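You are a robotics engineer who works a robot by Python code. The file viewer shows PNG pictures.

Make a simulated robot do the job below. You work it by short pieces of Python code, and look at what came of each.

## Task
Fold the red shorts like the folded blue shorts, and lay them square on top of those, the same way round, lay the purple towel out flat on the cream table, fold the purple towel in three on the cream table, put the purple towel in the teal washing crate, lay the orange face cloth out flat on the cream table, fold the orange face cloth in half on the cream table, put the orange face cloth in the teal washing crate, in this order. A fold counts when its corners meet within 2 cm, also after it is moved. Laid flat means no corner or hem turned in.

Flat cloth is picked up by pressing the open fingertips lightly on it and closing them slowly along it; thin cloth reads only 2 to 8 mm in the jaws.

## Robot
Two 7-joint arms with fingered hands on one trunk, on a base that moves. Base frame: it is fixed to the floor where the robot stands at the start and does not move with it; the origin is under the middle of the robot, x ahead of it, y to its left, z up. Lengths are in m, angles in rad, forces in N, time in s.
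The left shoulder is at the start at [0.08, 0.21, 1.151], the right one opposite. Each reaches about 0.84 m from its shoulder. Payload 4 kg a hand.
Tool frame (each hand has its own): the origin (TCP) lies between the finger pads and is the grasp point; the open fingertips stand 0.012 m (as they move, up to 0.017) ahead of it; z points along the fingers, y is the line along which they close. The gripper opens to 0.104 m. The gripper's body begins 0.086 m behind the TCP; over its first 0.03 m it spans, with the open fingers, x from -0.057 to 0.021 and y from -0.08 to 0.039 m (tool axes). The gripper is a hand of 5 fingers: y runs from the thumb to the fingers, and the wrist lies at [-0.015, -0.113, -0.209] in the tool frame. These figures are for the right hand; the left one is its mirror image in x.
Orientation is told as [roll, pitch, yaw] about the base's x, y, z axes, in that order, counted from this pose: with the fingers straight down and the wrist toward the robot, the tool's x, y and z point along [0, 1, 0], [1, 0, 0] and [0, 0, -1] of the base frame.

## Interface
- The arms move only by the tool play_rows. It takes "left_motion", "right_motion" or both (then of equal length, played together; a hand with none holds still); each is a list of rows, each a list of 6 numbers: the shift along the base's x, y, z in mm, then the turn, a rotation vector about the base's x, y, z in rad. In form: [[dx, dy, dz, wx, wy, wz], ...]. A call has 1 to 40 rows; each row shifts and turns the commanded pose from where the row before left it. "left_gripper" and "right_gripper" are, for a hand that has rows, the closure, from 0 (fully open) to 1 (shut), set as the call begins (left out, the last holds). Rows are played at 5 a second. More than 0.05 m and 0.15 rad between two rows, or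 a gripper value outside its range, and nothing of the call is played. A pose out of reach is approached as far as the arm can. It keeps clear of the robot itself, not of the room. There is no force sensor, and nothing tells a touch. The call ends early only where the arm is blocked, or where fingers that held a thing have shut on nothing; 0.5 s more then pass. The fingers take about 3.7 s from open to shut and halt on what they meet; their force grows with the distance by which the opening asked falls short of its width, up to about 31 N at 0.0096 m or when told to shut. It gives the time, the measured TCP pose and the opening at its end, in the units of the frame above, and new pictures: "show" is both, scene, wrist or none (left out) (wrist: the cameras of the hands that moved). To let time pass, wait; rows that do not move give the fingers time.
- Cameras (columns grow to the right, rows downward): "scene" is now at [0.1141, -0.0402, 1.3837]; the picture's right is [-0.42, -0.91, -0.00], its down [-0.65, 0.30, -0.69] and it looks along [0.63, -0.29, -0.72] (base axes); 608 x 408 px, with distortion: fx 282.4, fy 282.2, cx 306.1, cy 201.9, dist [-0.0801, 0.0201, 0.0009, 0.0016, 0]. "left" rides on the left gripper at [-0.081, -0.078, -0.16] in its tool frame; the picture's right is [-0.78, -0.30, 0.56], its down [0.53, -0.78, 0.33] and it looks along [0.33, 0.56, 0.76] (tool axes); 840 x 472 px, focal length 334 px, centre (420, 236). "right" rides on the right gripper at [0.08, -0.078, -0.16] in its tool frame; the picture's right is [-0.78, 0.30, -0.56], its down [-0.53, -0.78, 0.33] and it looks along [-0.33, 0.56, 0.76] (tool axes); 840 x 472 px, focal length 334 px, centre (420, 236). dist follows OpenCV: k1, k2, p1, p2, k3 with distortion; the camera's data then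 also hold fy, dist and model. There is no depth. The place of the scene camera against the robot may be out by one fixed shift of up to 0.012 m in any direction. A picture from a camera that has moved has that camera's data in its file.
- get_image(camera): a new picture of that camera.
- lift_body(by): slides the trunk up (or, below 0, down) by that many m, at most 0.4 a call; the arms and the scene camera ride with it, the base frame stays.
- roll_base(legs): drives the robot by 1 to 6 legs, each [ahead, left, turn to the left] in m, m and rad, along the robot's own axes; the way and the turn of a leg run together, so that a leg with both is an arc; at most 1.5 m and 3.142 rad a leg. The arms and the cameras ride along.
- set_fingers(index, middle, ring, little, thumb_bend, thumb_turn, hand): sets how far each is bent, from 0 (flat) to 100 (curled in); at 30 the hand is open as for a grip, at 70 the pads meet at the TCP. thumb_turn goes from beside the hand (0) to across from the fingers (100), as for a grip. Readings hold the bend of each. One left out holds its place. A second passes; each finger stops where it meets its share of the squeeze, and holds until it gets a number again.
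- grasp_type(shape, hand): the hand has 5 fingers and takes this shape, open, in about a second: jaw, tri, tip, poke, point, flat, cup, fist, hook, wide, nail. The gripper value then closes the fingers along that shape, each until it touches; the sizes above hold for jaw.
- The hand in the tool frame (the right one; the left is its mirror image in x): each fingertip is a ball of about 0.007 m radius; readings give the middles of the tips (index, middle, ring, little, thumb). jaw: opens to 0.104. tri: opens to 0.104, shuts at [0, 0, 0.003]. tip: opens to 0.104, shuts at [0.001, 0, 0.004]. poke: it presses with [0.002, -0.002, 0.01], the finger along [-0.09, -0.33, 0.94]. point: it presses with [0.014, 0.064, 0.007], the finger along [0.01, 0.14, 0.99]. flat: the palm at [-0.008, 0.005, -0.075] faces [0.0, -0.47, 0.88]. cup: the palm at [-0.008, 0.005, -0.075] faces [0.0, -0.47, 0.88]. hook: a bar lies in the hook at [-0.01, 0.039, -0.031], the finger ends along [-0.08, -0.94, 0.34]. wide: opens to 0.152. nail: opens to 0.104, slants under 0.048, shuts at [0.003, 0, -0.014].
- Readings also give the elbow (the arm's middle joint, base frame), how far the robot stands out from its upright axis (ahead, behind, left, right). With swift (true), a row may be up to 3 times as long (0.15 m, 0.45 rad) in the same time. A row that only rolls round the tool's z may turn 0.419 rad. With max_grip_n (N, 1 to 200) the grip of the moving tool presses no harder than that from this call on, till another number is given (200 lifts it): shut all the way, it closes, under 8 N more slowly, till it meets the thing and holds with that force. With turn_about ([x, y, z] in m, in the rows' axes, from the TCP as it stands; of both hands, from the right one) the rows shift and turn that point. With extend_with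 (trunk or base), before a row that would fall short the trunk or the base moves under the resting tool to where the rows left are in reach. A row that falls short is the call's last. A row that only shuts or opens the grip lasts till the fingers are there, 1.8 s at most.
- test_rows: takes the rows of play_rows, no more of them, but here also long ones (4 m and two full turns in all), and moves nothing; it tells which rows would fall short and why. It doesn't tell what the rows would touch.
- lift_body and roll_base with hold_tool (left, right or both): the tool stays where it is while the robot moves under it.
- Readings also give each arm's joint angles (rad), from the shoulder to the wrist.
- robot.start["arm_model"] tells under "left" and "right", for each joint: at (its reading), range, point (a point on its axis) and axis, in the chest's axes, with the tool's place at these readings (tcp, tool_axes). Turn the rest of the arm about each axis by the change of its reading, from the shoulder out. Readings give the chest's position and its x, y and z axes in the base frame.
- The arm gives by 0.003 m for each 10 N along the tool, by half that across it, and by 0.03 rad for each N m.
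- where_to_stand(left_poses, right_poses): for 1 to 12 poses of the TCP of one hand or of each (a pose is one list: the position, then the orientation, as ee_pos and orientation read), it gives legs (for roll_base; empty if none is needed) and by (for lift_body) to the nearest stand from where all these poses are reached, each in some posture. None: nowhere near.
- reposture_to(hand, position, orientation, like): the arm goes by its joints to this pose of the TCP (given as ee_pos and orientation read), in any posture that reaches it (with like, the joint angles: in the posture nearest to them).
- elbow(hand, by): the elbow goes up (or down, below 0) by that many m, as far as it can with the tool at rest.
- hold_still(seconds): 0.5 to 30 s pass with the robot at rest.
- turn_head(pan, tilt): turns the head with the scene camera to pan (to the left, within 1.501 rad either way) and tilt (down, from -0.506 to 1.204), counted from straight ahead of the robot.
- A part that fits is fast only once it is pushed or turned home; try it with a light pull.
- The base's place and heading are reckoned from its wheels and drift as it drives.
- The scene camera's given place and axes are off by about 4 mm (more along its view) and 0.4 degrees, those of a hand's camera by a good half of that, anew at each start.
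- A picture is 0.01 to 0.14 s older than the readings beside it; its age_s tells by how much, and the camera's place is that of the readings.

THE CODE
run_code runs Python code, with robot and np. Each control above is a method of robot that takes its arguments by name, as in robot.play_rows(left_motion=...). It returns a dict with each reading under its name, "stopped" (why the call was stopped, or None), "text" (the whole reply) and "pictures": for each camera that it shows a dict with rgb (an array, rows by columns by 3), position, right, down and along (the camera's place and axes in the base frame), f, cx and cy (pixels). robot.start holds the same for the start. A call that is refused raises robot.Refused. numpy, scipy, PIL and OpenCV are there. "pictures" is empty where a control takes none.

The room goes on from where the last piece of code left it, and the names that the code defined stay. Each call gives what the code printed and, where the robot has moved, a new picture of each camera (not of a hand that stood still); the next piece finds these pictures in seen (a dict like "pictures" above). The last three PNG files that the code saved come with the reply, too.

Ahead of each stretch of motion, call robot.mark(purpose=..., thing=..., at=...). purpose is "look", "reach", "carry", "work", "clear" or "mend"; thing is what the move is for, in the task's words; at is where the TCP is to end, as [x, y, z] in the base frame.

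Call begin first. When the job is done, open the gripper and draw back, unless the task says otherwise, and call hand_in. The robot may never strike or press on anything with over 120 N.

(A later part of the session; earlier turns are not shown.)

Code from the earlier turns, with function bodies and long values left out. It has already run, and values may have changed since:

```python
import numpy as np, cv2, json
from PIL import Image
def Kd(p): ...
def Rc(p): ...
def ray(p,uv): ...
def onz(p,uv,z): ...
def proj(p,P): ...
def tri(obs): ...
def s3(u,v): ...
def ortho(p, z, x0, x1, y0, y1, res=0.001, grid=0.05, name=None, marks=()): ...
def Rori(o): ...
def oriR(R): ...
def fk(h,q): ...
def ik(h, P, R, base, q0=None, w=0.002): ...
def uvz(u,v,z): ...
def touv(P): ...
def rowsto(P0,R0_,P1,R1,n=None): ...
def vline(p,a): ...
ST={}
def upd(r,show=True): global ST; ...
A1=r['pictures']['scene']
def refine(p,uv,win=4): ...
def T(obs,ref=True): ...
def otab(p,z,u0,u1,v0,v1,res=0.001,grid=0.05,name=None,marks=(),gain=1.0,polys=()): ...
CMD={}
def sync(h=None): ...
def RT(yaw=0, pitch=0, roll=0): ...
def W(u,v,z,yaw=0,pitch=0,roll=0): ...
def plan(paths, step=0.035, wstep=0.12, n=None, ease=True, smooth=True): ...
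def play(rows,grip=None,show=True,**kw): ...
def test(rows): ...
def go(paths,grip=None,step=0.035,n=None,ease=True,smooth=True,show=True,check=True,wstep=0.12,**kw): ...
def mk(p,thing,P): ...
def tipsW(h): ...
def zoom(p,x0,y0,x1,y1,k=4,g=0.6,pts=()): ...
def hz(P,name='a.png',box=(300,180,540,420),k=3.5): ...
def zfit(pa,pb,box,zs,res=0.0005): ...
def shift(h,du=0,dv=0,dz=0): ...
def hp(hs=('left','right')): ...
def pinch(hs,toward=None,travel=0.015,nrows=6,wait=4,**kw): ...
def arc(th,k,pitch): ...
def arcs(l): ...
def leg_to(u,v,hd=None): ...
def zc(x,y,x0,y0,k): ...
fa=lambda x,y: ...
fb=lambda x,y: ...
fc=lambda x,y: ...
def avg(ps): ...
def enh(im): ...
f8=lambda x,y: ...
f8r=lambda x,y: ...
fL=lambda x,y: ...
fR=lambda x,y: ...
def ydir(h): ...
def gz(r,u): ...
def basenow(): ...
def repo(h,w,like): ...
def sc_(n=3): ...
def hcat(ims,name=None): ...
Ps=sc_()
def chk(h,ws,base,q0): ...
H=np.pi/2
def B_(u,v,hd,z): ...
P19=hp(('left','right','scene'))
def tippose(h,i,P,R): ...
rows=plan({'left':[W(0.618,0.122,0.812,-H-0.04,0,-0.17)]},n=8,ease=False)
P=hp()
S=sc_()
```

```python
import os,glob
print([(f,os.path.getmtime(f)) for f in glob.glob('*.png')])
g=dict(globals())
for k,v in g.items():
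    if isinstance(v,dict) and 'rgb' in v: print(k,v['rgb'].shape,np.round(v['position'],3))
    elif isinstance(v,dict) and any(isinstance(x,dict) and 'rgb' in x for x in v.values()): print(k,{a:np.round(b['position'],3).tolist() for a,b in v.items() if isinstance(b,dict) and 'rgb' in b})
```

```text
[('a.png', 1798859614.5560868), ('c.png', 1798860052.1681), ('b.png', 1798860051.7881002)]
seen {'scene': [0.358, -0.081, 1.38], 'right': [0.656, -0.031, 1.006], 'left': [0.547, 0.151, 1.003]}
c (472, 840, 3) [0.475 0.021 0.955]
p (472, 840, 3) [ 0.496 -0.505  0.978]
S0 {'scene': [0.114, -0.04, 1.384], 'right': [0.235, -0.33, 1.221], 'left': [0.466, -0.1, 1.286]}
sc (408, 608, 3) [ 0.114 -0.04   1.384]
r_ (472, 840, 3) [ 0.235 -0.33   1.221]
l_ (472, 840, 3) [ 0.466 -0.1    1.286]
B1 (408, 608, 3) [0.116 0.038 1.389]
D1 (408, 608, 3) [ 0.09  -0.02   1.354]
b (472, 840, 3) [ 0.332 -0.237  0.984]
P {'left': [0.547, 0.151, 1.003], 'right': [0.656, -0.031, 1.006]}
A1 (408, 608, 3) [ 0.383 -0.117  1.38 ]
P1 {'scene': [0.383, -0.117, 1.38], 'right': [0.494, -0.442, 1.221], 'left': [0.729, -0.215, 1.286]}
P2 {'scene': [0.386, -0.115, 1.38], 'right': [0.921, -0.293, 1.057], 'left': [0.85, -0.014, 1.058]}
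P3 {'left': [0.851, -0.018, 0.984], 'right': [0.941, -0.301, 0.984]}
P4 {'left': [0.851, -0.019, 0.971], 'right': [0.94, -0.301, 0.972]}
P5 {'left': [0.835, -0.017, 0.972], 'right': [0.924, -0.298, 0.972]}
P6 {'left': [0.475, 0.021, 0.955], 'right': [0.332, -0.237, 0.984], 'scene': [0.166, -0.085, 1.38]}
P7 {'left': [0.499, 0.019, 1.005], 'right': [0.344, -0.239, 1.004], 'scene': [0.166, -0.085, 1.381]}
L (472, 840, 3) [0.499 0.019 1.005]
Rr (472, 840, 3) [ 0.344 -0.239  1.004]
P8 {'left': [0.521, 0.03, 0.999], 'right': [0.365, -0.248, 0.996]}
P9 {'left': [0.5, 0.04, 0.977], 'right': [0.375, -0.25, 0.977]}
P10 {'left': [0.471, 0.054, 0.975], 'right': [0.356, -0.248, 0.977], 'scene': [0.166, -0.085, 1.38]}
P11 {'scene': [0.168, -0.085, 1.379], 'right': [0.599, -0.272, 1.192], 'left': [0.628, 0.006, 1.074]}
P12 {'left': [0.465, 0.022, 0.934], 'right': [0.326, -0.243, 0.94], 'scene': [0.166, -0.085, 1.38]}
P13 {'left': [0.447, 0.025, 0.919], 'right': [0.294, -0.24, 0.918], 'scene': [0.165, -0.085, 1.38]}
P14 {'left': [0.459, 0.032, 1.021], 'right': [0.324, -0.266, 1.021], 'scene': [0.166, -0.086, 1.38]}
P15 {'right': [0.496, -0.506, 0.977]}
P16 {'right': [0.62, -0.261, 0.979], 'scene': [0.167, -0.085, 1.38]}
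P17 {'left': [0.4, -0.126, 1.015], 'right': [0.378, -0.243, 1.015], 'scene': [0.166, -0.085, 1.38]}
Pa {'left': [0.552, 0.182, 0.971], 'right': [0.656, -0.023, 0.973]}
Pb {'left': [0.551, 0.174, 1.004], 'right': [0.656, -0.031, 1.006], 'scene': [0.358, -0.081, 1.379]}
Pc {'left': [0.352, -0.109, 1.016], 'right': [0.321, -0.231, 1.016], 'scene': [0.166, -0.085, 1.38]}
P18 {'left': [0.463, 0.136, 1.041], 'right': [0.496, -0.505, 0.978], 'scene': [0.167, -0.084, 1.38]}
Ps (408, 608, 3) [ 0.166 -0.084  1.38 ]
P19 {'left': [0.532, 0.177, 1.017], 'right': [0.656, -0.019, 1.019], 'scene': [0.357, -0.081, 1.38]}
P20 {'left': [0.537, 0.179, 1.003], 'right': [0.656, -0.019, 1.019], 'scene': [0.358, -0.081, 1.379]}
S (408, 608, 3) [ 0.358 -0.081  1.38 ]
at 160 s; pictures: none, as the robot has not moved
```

```python
a=otab(A1,0.803,0.38,1.13,-0.4,0.65,res=0.001,gain=1.4,name='a.png')
b=otab(P19['scene'],0.803,0.4,0.9,-0.35,0.3,res=0.001,gain=1.4)
c=otab(Ps,0.803,0.4,0.9,-0.35,0.3,res=0.001,gain=1.4)
hcat([b,c],'b.png');
hcat([otab(P19['left'],0.803,0.52,0.82,0.0,0.26,res=0.0004,grid=0.02,gain=1.6),otab(P19['right'],0.803,0.52,0.82,0.0,0.26,res=0.0004,grid=0.02,gain=1.6)],'c.png');
```

```text
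at 160 s; pictures: a.png, b.png, c.png
```

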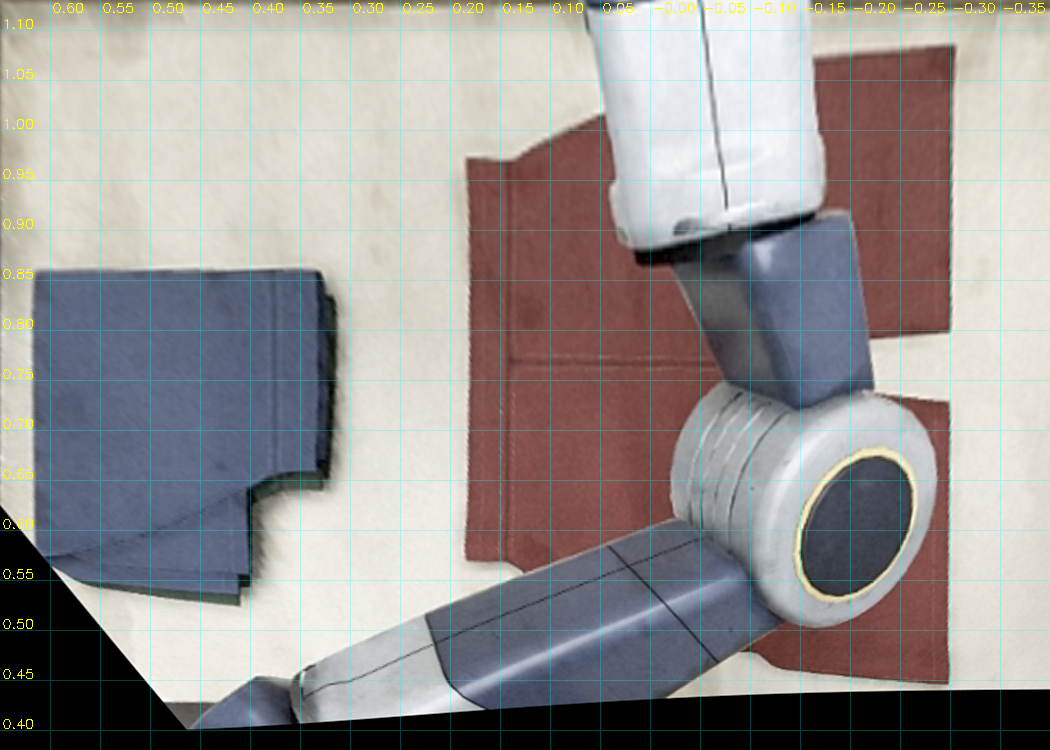

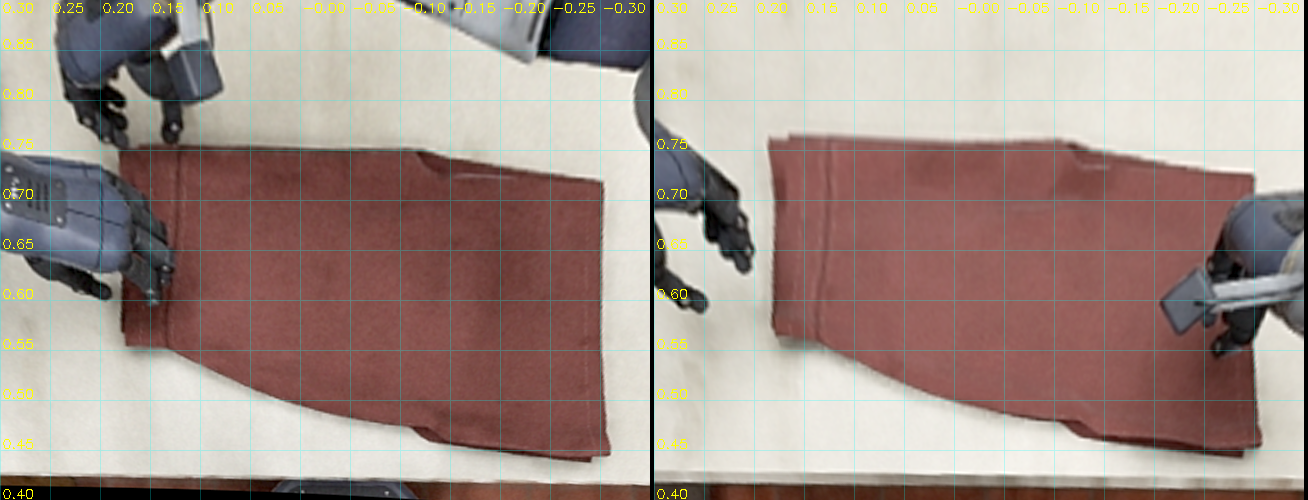

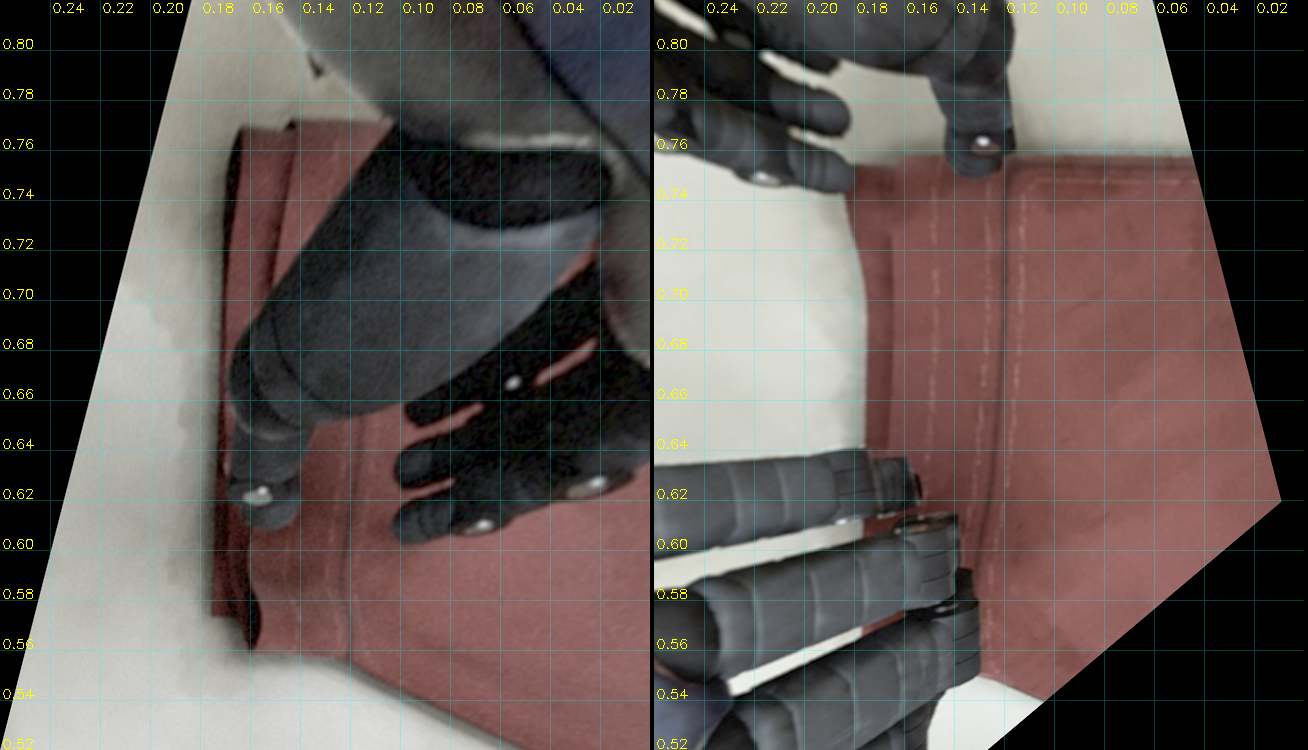

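```python
mk('work','red shorts, waist folded over the legs',uvz(0.743,-0.31,0.823))
pv=[(0.02,0.935),(-0.07,0.997),(-0.13,0.98),(-0.22,0.897),(-0.300,0.824)]
ul=[0.595,0.587,0.586,0.586,0.586]
paths={'left':[W(u,v-0.007,z,-H-0.02,0,-0.05) for (v,z),u in zip(pv,ul)],'right':[W(0.743,v-0.008,z,H-0.04,0,0.0) for v,z in pv]}
rows=plan(paths,step=0.028);print(len(rows['left']),test(rows))
for h in paths: chk(h,paths[h],basenow(),np.array(ST[h+'_joint angles']))
```

```text
21 every row is in reach
left [0.595 0.013] 0.935 [ 0.86  1.69 -1.7   1.99  2.04 -0.81 -0.66] 0.0 elbow [0.5026 0.4119] 1.189
left [ 0.587 -0.077] 0.997 [ 0.55  1.88 -1.6   1.91  2.09 -0.78 -0.36] 0.0 elbow [0.5554 0.3401] 1.243
left [ 0.586 -0.137] 0.98 [ 0.31  1.89 -1.7   1.81  2.   -0.69 -0.22] 0.0 elbow [0.5869 0.2801] 1.247
left [ 0.586 -0.227] 0.897 [-0.05  1.73 -1.92  1.56  1.79 -0.53 -0.07] 0.0 elbow [0.6177 0.1787] 1.204
left [ 0.586 -0.307] 0.824 [-0.33  1.52 -1.97  1.21  1.76 -0.48 -0.12] 0.0 elbow [0.6116 0.0936] 1.144
right [0.743 0.012] 0.935 [ 0.32  1.51 -1.52  1.29  1.88 -1.07 -0.66] 0.0 elbow [ 0.598  -0.3593] 1.133
right [ 0.743 -0.078] 0.997 [ 0.55  1.59 -1.4   1.37  1.99 -1.25 -0.75] 0.0 elbow [ 0.5651 -0.4201] 1.156
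right [ 0.743 -0.138] 0.98 [ 0.7   1.54 -1.4   1.39  2.   -1.3  -0.88] 0.0 elbow [ 0.5366 -0.4543] 1.14
right [ 0.743 -0.228] 0.897 [ 0.89  1.38 -1.49  1.34  1.95 -1.32 -1.16] 0.0 elbow [ 0.4897 -0.4864] 1.093
right [ 0.743 -0.308] 0.824 [ 0.98  1.26 -1.55  1.15  1.92 -1.35 -1.46] 0.0 elbow [ 0.4623 -0.4943] 1.059
at 160 s; pictures: scene
```

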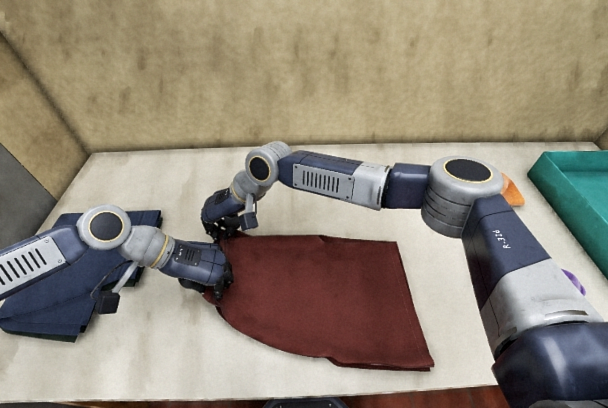

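```python
r=play(rows)
P=hp();S=sc_();P21=dict(P,scene=S)
Image.fromarray(np.vstack([P['left']['rgb'],P['right']['rgb']])).save('b.png')
otab(S,0.803,0.4,0.9,-0.45,0.2,res=0.0007,gain=1.4,name='c.png');
```

```text
t 164.6 stopped None base [0.2379, -0.0628, -0.109] chest z 1.1509
  left uv [ 0.5922 -0.3082] z 0.8285 ori [0.012, -0.052, -1.691] gap 0.0 elbow [0.623, 0.033, 1.137] q [-0.298, 1.501, -1.92, 1.236, 1.656, -0.52, -0.075]
  right uv [ 0.7378 -0.3073] z 0.8258 ori [0.009, -0.003, 1.436] gap 0.0021 elbow [0.405, -0.547, 1.059] q [0.997, 1.26, -1.553, 1.194, 1.922, -1.356, -1.436]
  err left [ 6.  -1.9  4.5] [-0.003 -0.011  0.005] bend [71.0, 71.0, 72.0, 72.0, 64.0, 100.0] tips [[-0.0063, 0.0015, 0.0035], [0.0119, -0.0002, 0.0042], [0.0276, 0.0004, 0.0004], [0.0426, 0.0015, -0.0132], [0.0009, -0.0149, 0.0028]]
  err right [-5.1  1.3  1.8] [0.004 0.008 0.01 ] bend [63.0, 70.0, 71.0, 71.0, 73.0, 100.0] tips [[0.0087, 0.0137, 0.0055], [-0.0107, 0.0078, 0.0046], [-0.0273, 0.0027, -0.0001], [-0.0431, 0.0055, -0.0129], [0.0039, 0.003, -0.0019]]
at 165 s; pictures: scene, right, left, b.png, c.png
```

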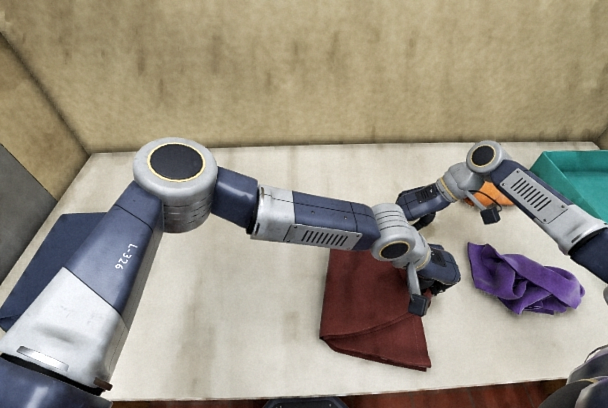

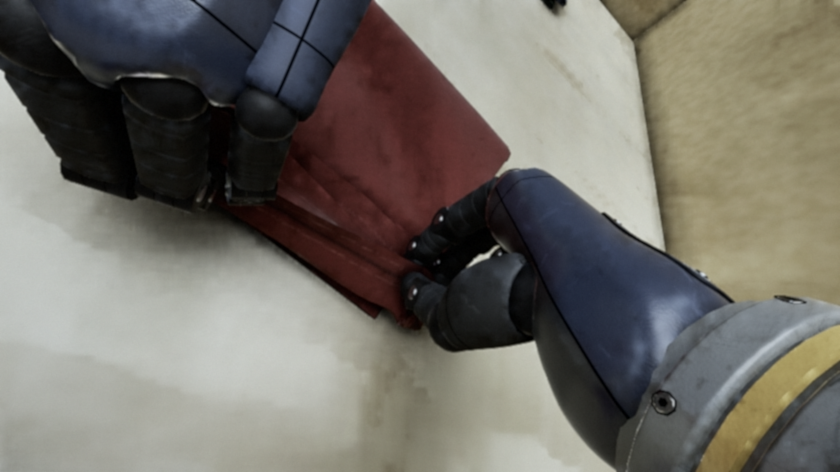

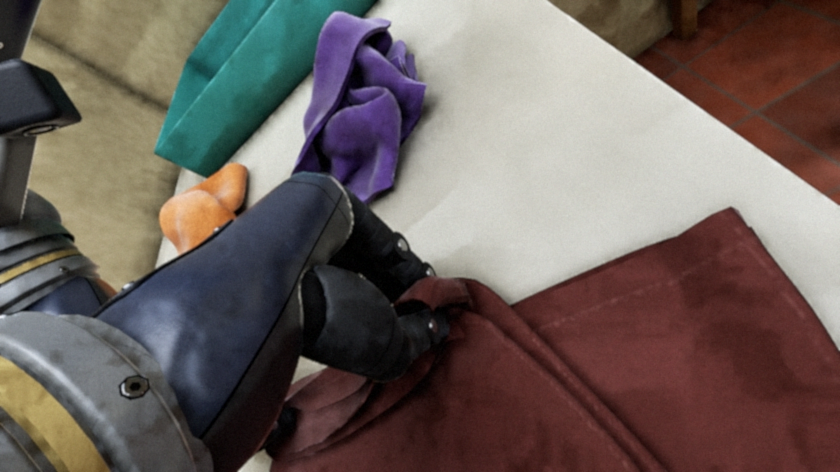

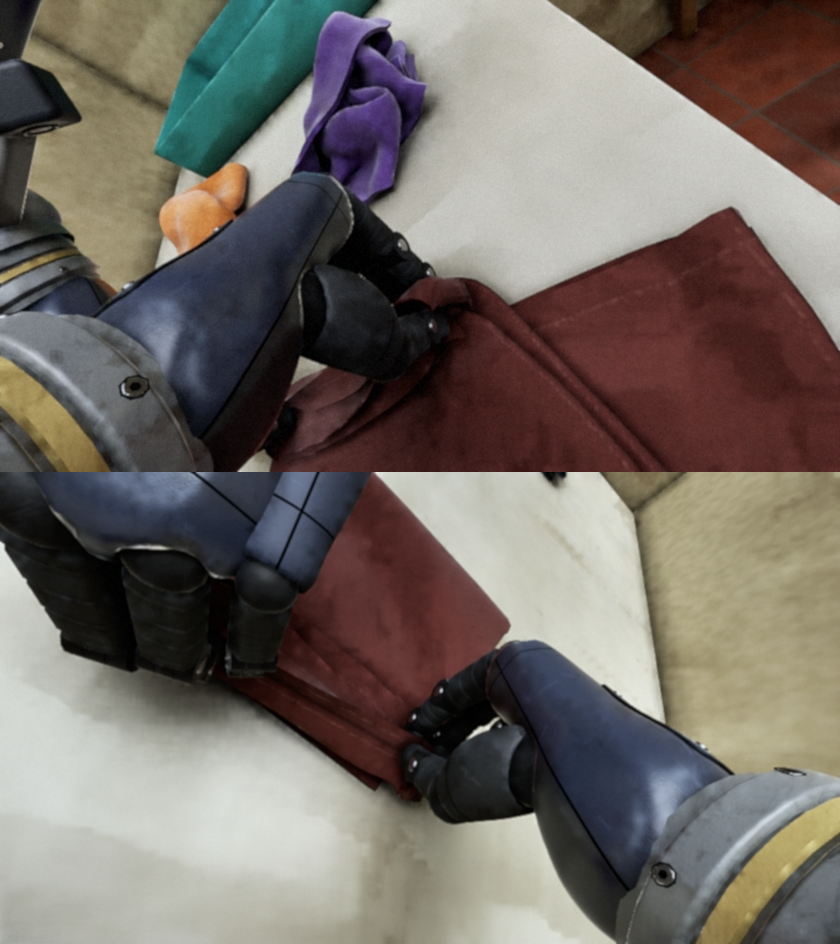

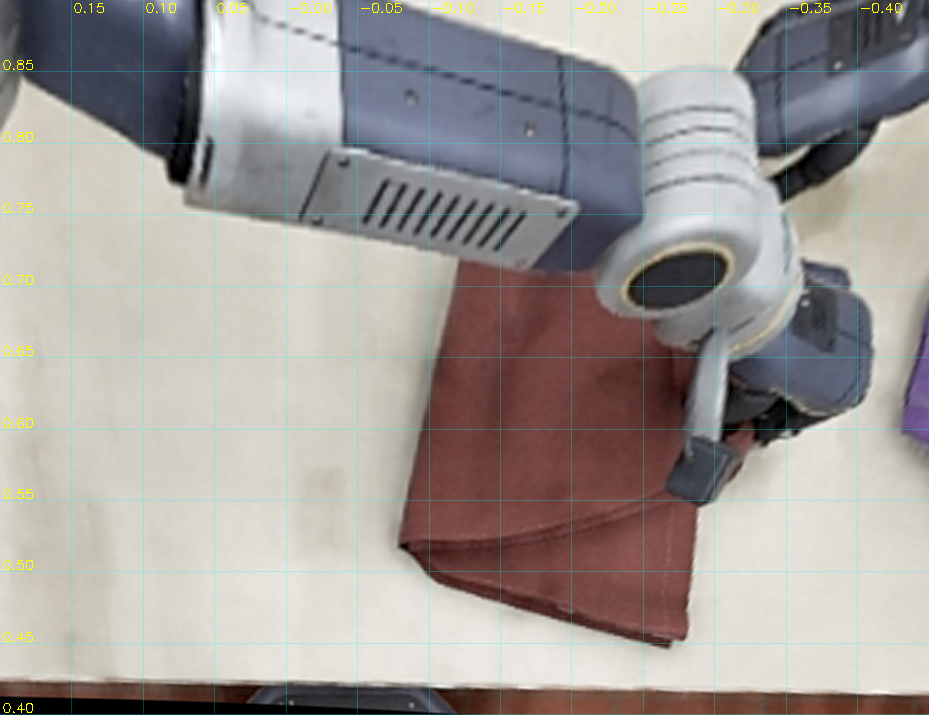

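```python
hcat([otab(P['left'],0.805,0.42,0.82,-0.40,-0.04,res=0.0005,grid=0.02,gain=1.6),otab(P['right'],0.805,0.42,0.82,-0.40,-0.04,res=0.0005,grid=0.02,gain=1.6)],'c.png');
Image.fromarray(np.hstack([zoom(P['left'],240,220,540,470,k=3),zoom(P['right'],200,130,500,380,k=3)])).save('b.png')
```

```text
at 165 s; pictures: c.png, b.png
```

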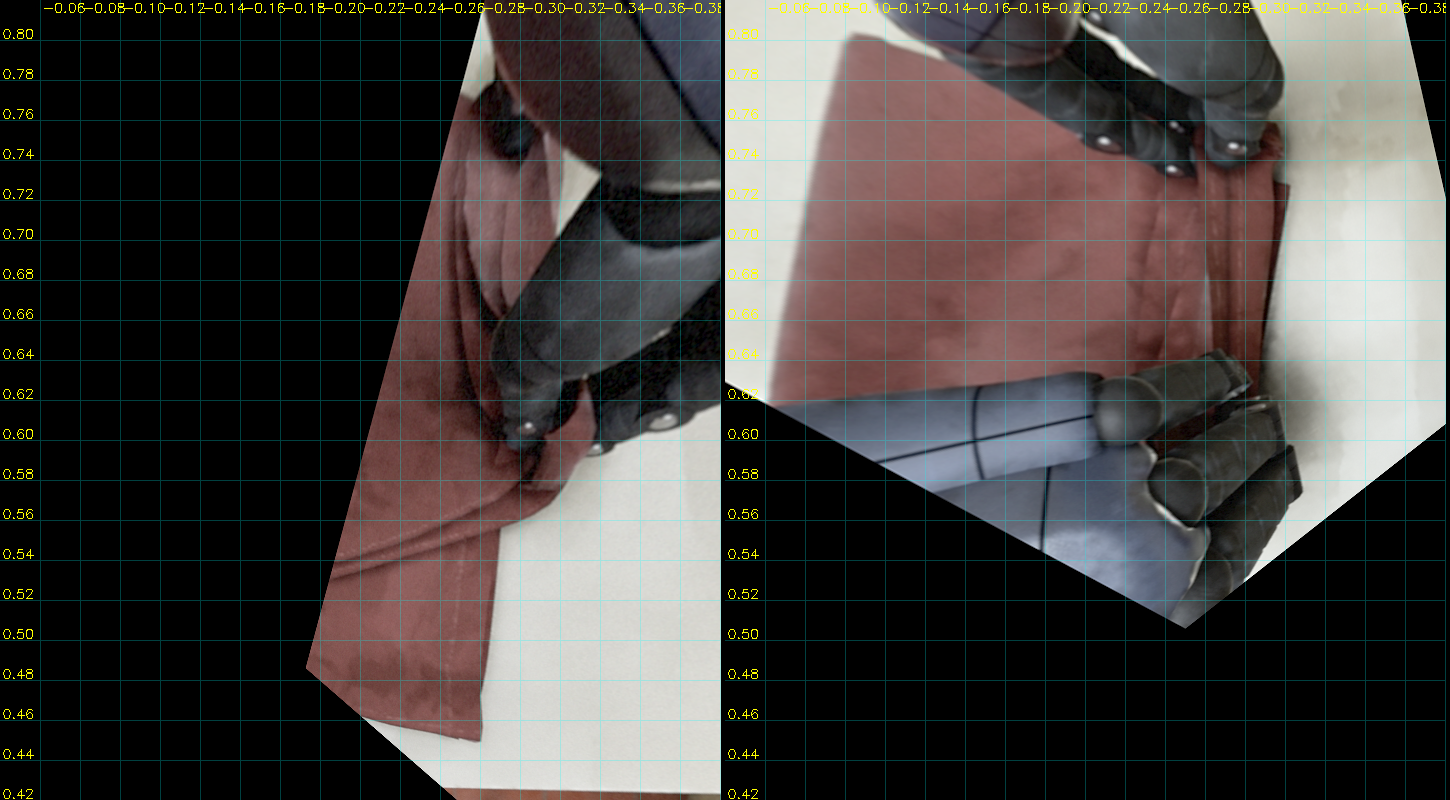

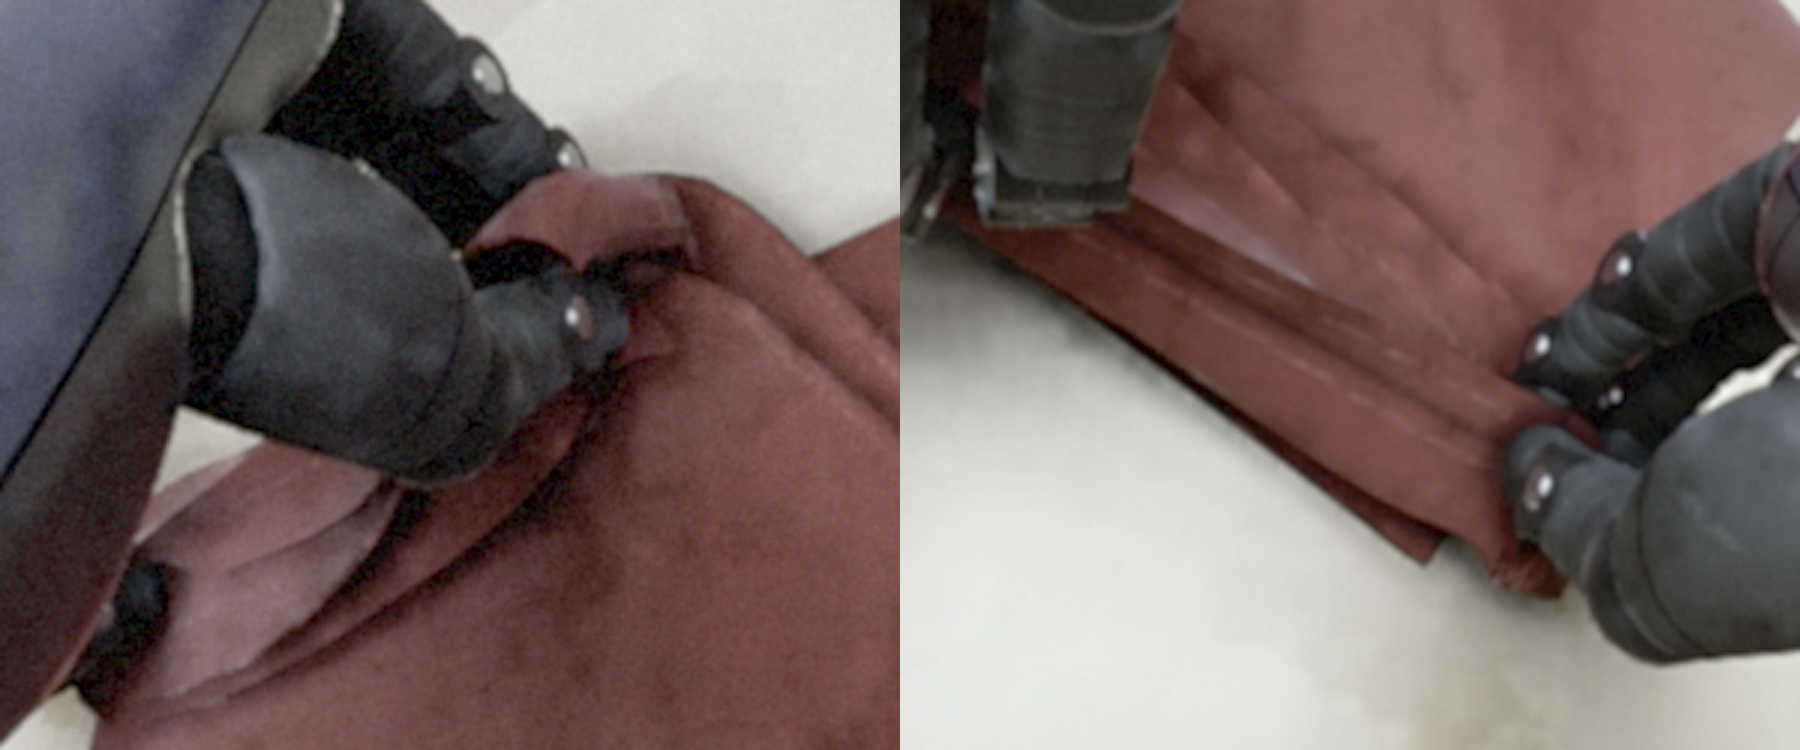

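```python
ph=0.15
def AW(a,w): return (-np.sin(ph)*a+np.cos(ph)*w, -np.cos(ph)*a-np.sin(ph)*w)
def WA(a,w,z,yaw,pitch=0,roll=0):
    u,v=AW(a,w);return W(u,v,z,yaw,pitch,roll)
La=[(0.11,0.925),(0.018,1.02),(0.06,0.99),(0.15,0.902),(0.2295,0.824)]
Ra=[(0.10,0.91),(0.018,0.992),(0.05,0.968),(0.128,0.892),(0.198,0.824)]
paths={'left':[WA(a+0.007,0.639,z,-H-0.12,0,-0.05) for a,z in La],'right':[WA(a+0.008,0.774,z,H-0.14,0,0) for a,z in Ra]}
mk('mend','red shorts, waist fold laid again',paths['right'][-1][0])
r=go(paths,step=0.03)
P=hp();S=sc_();P22=dict(P,scene=S)
hcat([otab(P['left'],0.805,0.42,0.82,-0.42,-0.2,res=0.0005,grid=0.02,gain=1.6),otab(P['right'],0.805,0.42,0.82,-0.42,-0.04,res=0.0005,grid=0.02,gain=1.6)],'b.png');
otab(S,0.805,0.4,0.9,-0.45,0.05,res=0.0007,gain=1.4,name='c.png');
```

```text
t 169.1 stopped None base [0.238, -0.0628, -0.109] chest z 1.1506
  left uv [ 0.5968 -0.3305] z 0.8261 ori [0.007, -0.049, -1.792] gap 0.0 elbow [0.614, 0.016, 1.115] q [-0.367, 1.435, -1.82, 1.066, 1.817, -0.618, -0.387]
  right uv [ 0.7337 -0.3201] z 0.8257 ori [0.005, -0.003, 1.333] gap 0.0021 elbow [0.387, -0.554, 1.059] q [1.066, 1.26, -1.571, 1.25, 1.911, -1.3, -1.365]
  err left [ 0.2 -1.2  2.1] [ 0.    -0.001  0.004] bend [70.0, 71.0, 72.0, 72.0, 64.0, 100.0] tips [[-0.0063, 0.0022, 0.004], [0.0119, -0.0002, 0.0042], [0.0276, 0.0004, 0.0004], [0.0426, 0.0015, -0.0132], [0.0002, -0.0146, 0.0021]]
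  err right [-0.9 -0.6  1.7] [0.004 0.004 0.007] bend [63.0, 70.0, 71.0, 71.0, 73.0, 100.0] tips [[0.0087, 0.0137, 0.0055], [-0.0107, 0.0078, 0.0046], [-0.0273, 0.0027, -0.0001], [-0.0431, 0.0055, -0.0129], [0.0033, 0.0021, -0.0016]]
at 169 s; pictures: scene, right, left, b.png, c.png
```

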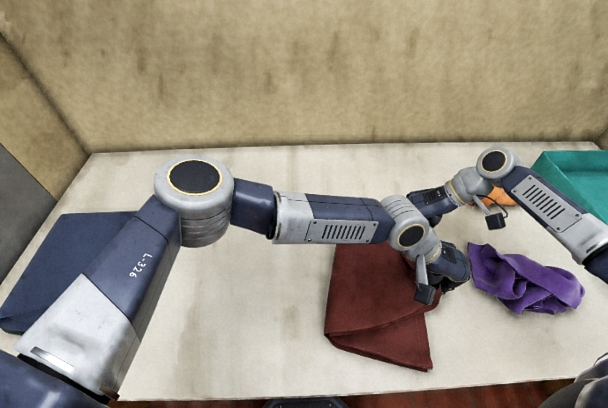

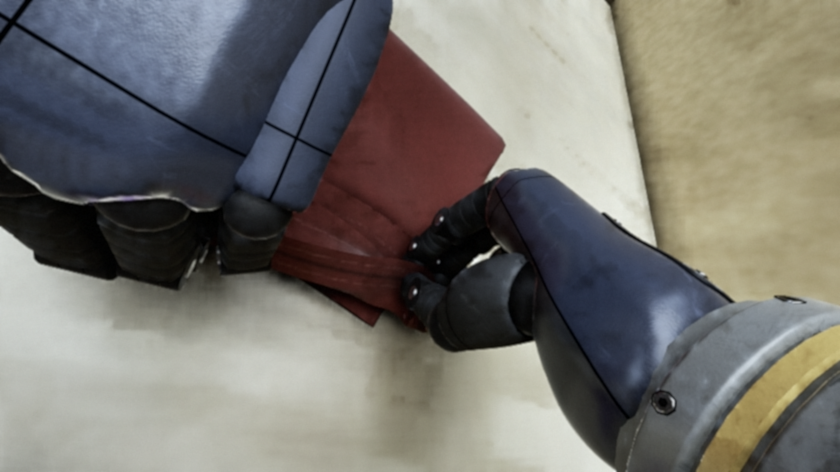

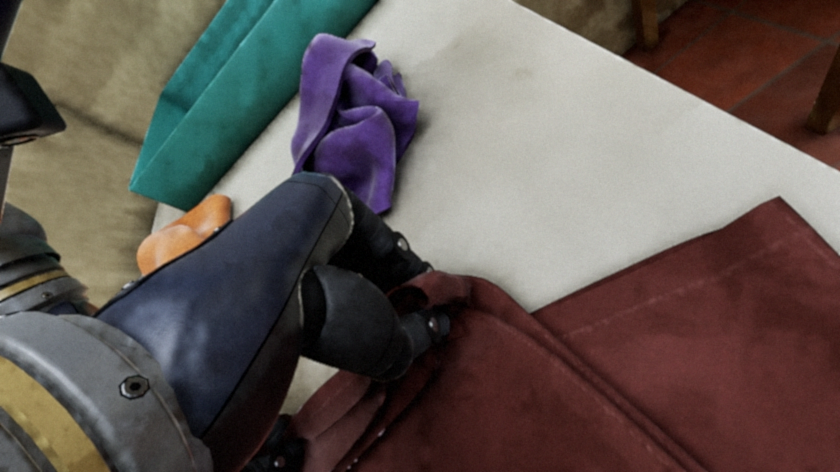

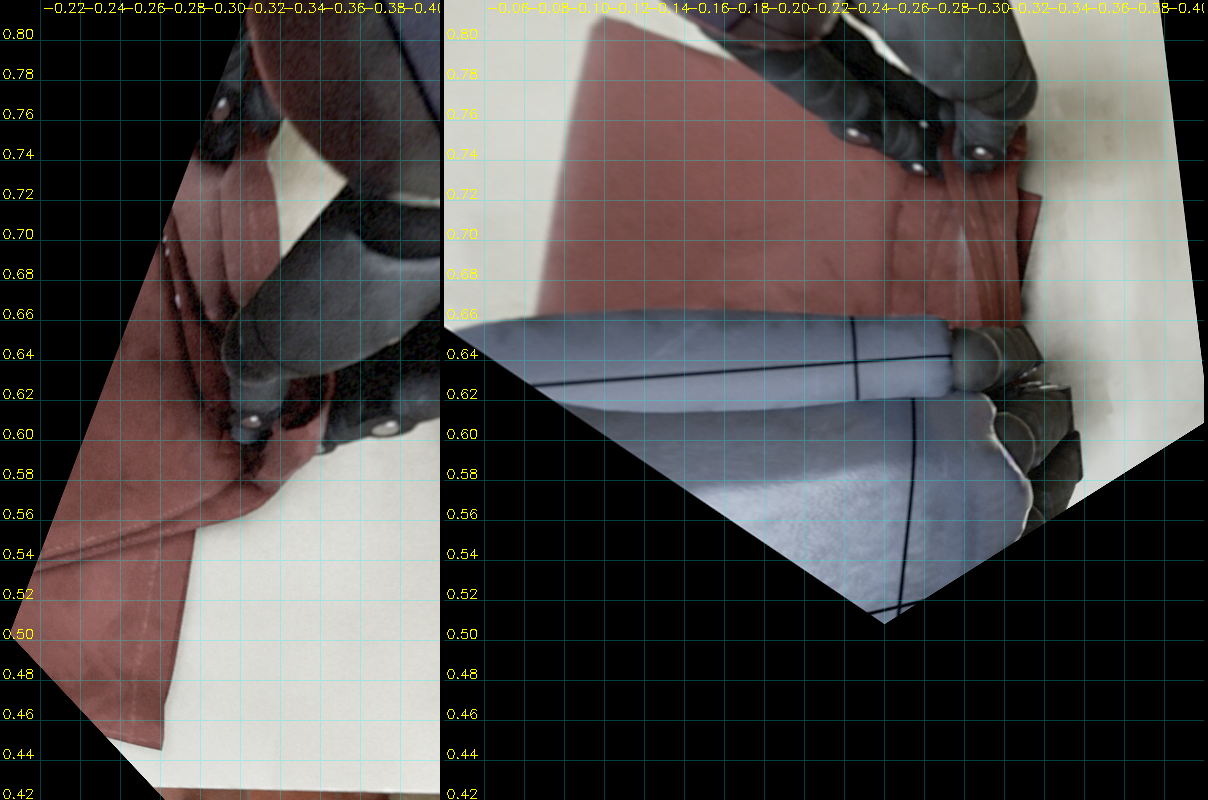

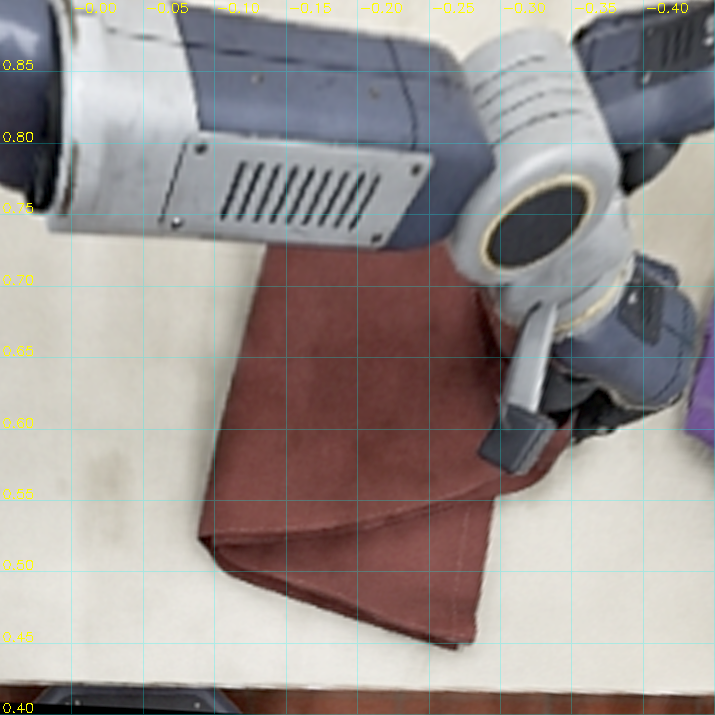

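```python
ph=0.22
ea=np.array([-np.sin(ph),-np.cos(ph)])
def adv(h,d,z,yaw,roll,dw=0):
    p=touv(CMD[h][0])+ea*d+np.array([np.cos(ph),-np.sin(ph)])*dw;return W(p[0],p[1],z,yaw,0,roll)
pl=adv('left',0.018,0.8235,-H-0.2,-0.10);pr=adv('right',0.026,0.8245,H-0.2,-0.02)
mk('work','red shorts, smoothing the waistband out',pr[0])
r=go({'left':[pl],'right':[pr]},grip={'left':0.68,'right':0.62},n=9,ease=False)
P=hp();S=sc_();P23=dict(P,scene=S)
Image.fromarray(np.hstack([zoom(P['left'],240,200,560,470,k=2.8),zoom(P['right'],200,130,520,400,k=2.8)])).save('b.png')
```

```text
t 172.2 stopped None base [0.238, -0.0629, -0.109] chest z 1.1506
  left uv [ 0.5925 -0.3472] z 0.8242 ori [0.016, -0.099, -1.875] gap 0.0199 elbow [0.608, 0.011, 1.094] q [-0.391, 1.37, -1.735, 0.998, 1.861, -0.641, -0.576]
  right uv [ 0.7289 -0.3437] z 0.8246 ori [-0.002, 0.018, 1.264] gap 0.0403 elbow [0.37, -0.561, 1.063] q [1.129, 1.274, -1.59, 1.274, 1.902, -1.274, -1.337]
  err left [-0.2 -0.3  0.7] [0.    0.004 0.001] bend [62.0, 63.0, 66.0, 67.0, 62.0, 100.0] tips [[-0.0064, 0.0166, 0.0037], [0.0107, 0.0175, 0.0034], [0.0275, 0.0119, 0.0], [0.0426, 0.0141, -0.0123], [0.0, -0.0176, 0.0029]]
  err right [0.2 1.1 0.1] [ 0.002  0.001 -0.002] bend [56.0, 55.0, 55.0, 55.0, 54.0, 100.0] tips [[0.0062, 0.0257, 0.0039], [-0.0109, 0.0269, 0.003], [-0.0278, 0.0278, 0.0001], [-0.0432, 0.0297, -0.0119], [0.0003, -0.0277, 0.0027]]
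at 172 s; pictures: scene, right, left, b.png
```

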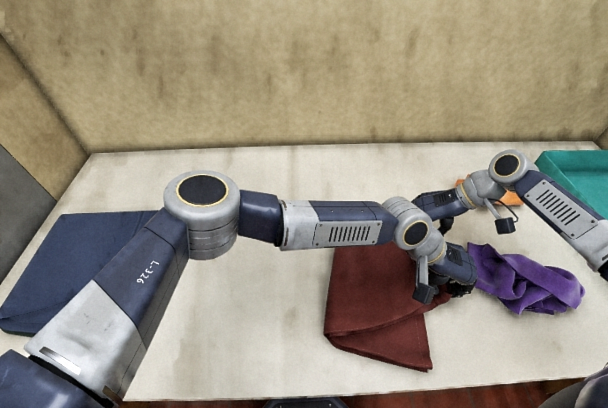

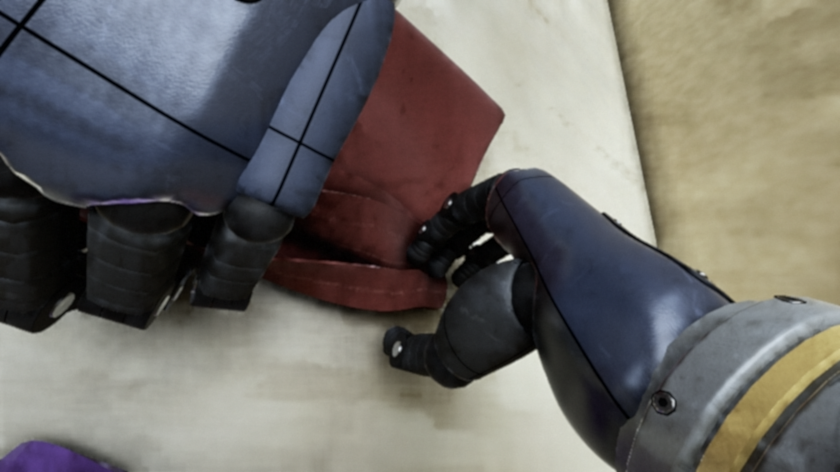

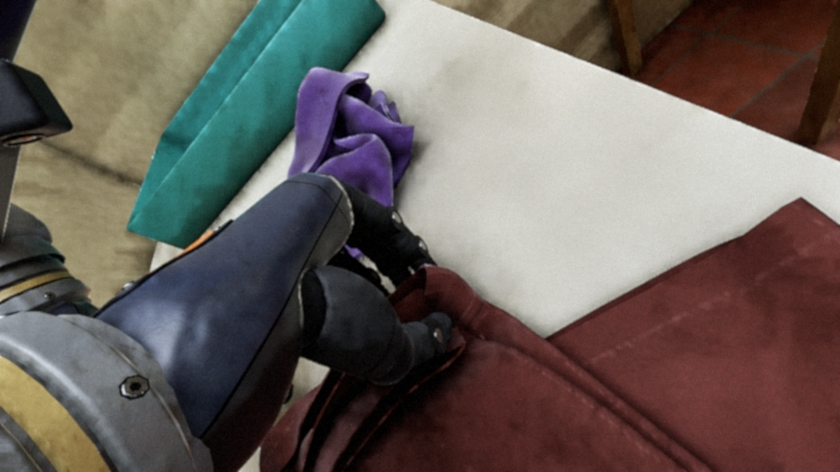

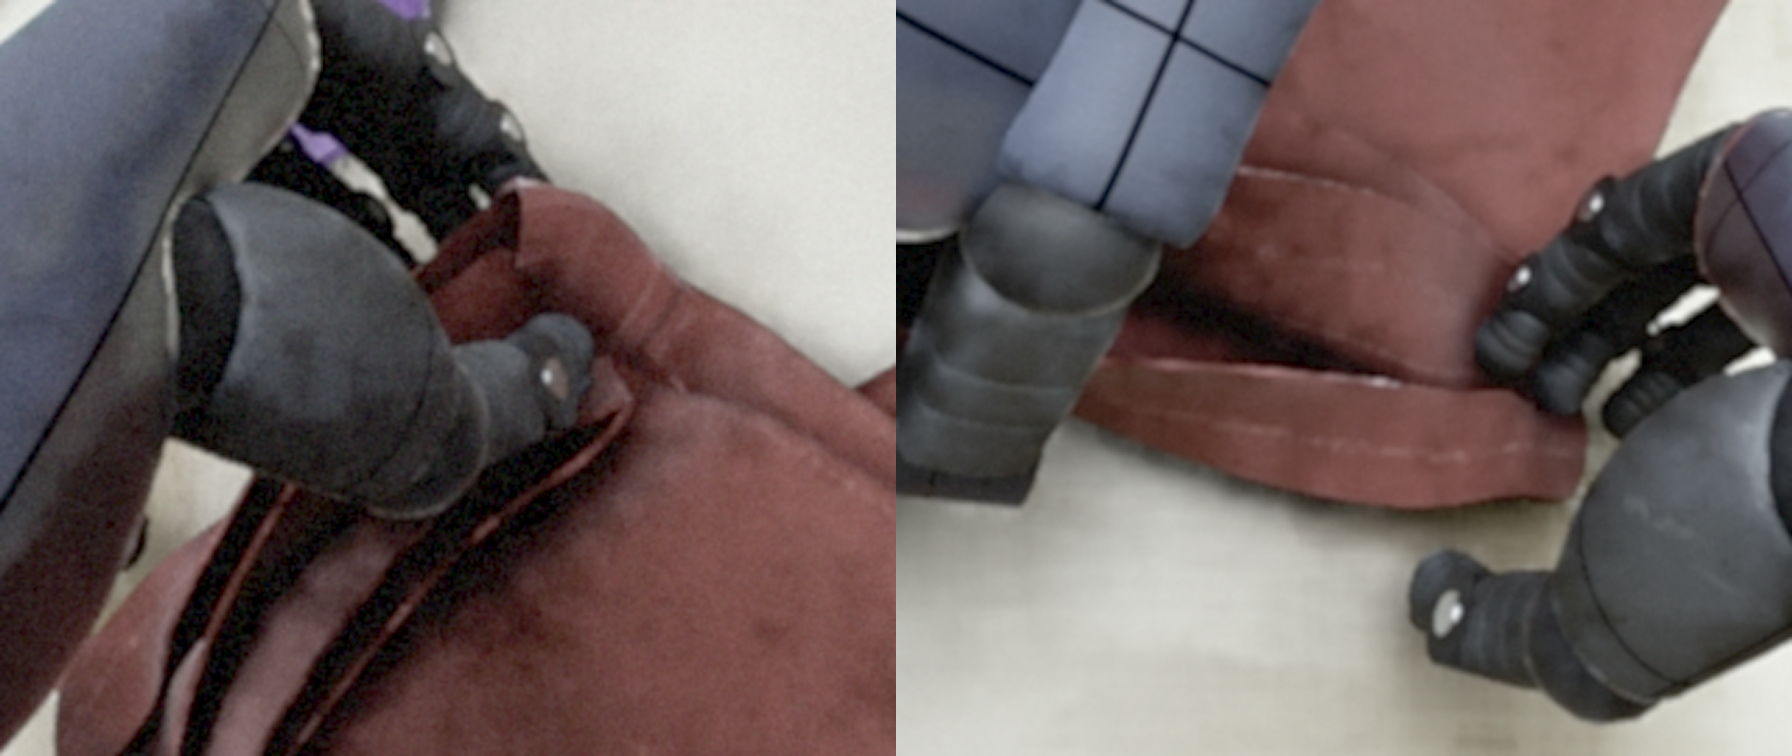

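```python
def tipat(h,tl,p,z,yaw,roll=0,pitch=0):
    R=RT(yaw,pitch,roll);return (uvz(p[0],p[1],z)-R@np.array(tl),R)
tl=touv(tipsW('left')[4]);tr=touv(tipsW('right')[0]);print(tl,tr,tipsW('left')[4][2],tipsW('right')[0][2])
tL=[0,-0.027,0.003];tR=ST['right_fingertips'][0]
paths={'left':[tipat('left',tL,tl+ea*0.02,0.8165,-H-0.2,-0.25),tipat('left',tL,tl+ea*0.066,0.8135,-H-0.2,-0.42)],
 'right':[tipat('right',tR,tr+ea*0.03,0.8175,H-0.2,-0.05),tipat('right',tR,tr+ea*0.10,0.8145,H-0.2,-0.1)]}
r=go(paths,grip={'left':0.62},n=11)
P=hp();S=sc_();P24=dict(P,scene=S)
Image.fromarray(np.hstack([zoom(P['left'],240,200,560,470,k=2.8),zoom(P['right'],200,130,520,400,k=2.8)])).save('b.png')
```

```text
[ 0.5959 -0.3303] [ 0.728  -0.3173] 0.8195750140370692 0.8202256665786818
t 174.9 stopped None base [0.238, -0.0629, -0.109] chest z 1.1505
  left uv [ 0.5764 -0.418 ] z 0.8274 ori [0.087, -0.412, -1.894] gap 0.0385 elbow [0.581, 0.001, 1.03] q [-0.469, 1.161, -1.506, 0.895, 1.927, -0.422, -0.929]
  right uv [ 0.7067 -0.4403] z 0.8211 ori [-0.017, 0.094, 1.264] gap 0.0395 elbow [0.34, -0.57, 1.073] q [1.239, 1.307, -1.585, 1.159, 1.887, -1.384, -1.529]
  err left [ 0.2 -0.4  0.4] [-0.     0.002 -0.   ] bend [55.0, 55.0, 55.0, 55.0, 55.0, 100.0] tips [[-0.0062, 0.0272, 0.0038], [0.0109, 0.0267, 0.0039], [0.0266, 0.027, 0.0003], [0.0418, 0.0292, -0.0119], [0.0002, -0.028, 0.0033]]
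  err right [-0.4  0.6  0.1] [ 0.005  0.002 -0.001] bend [55.0, 55.0, 55.0, 55.0, 54.0, 100.0] tips [[0.0062, 0.0257, 0.0039], [-0.0121, 0.0263, 0.0038], [-0.0278, 0.0278, 0.0001], [-0.0432, 0.0297, -0.0119], [0.0003, -0.0277, 0.0027]]
at 175 s; pictures: scene, right, left, b.png
```

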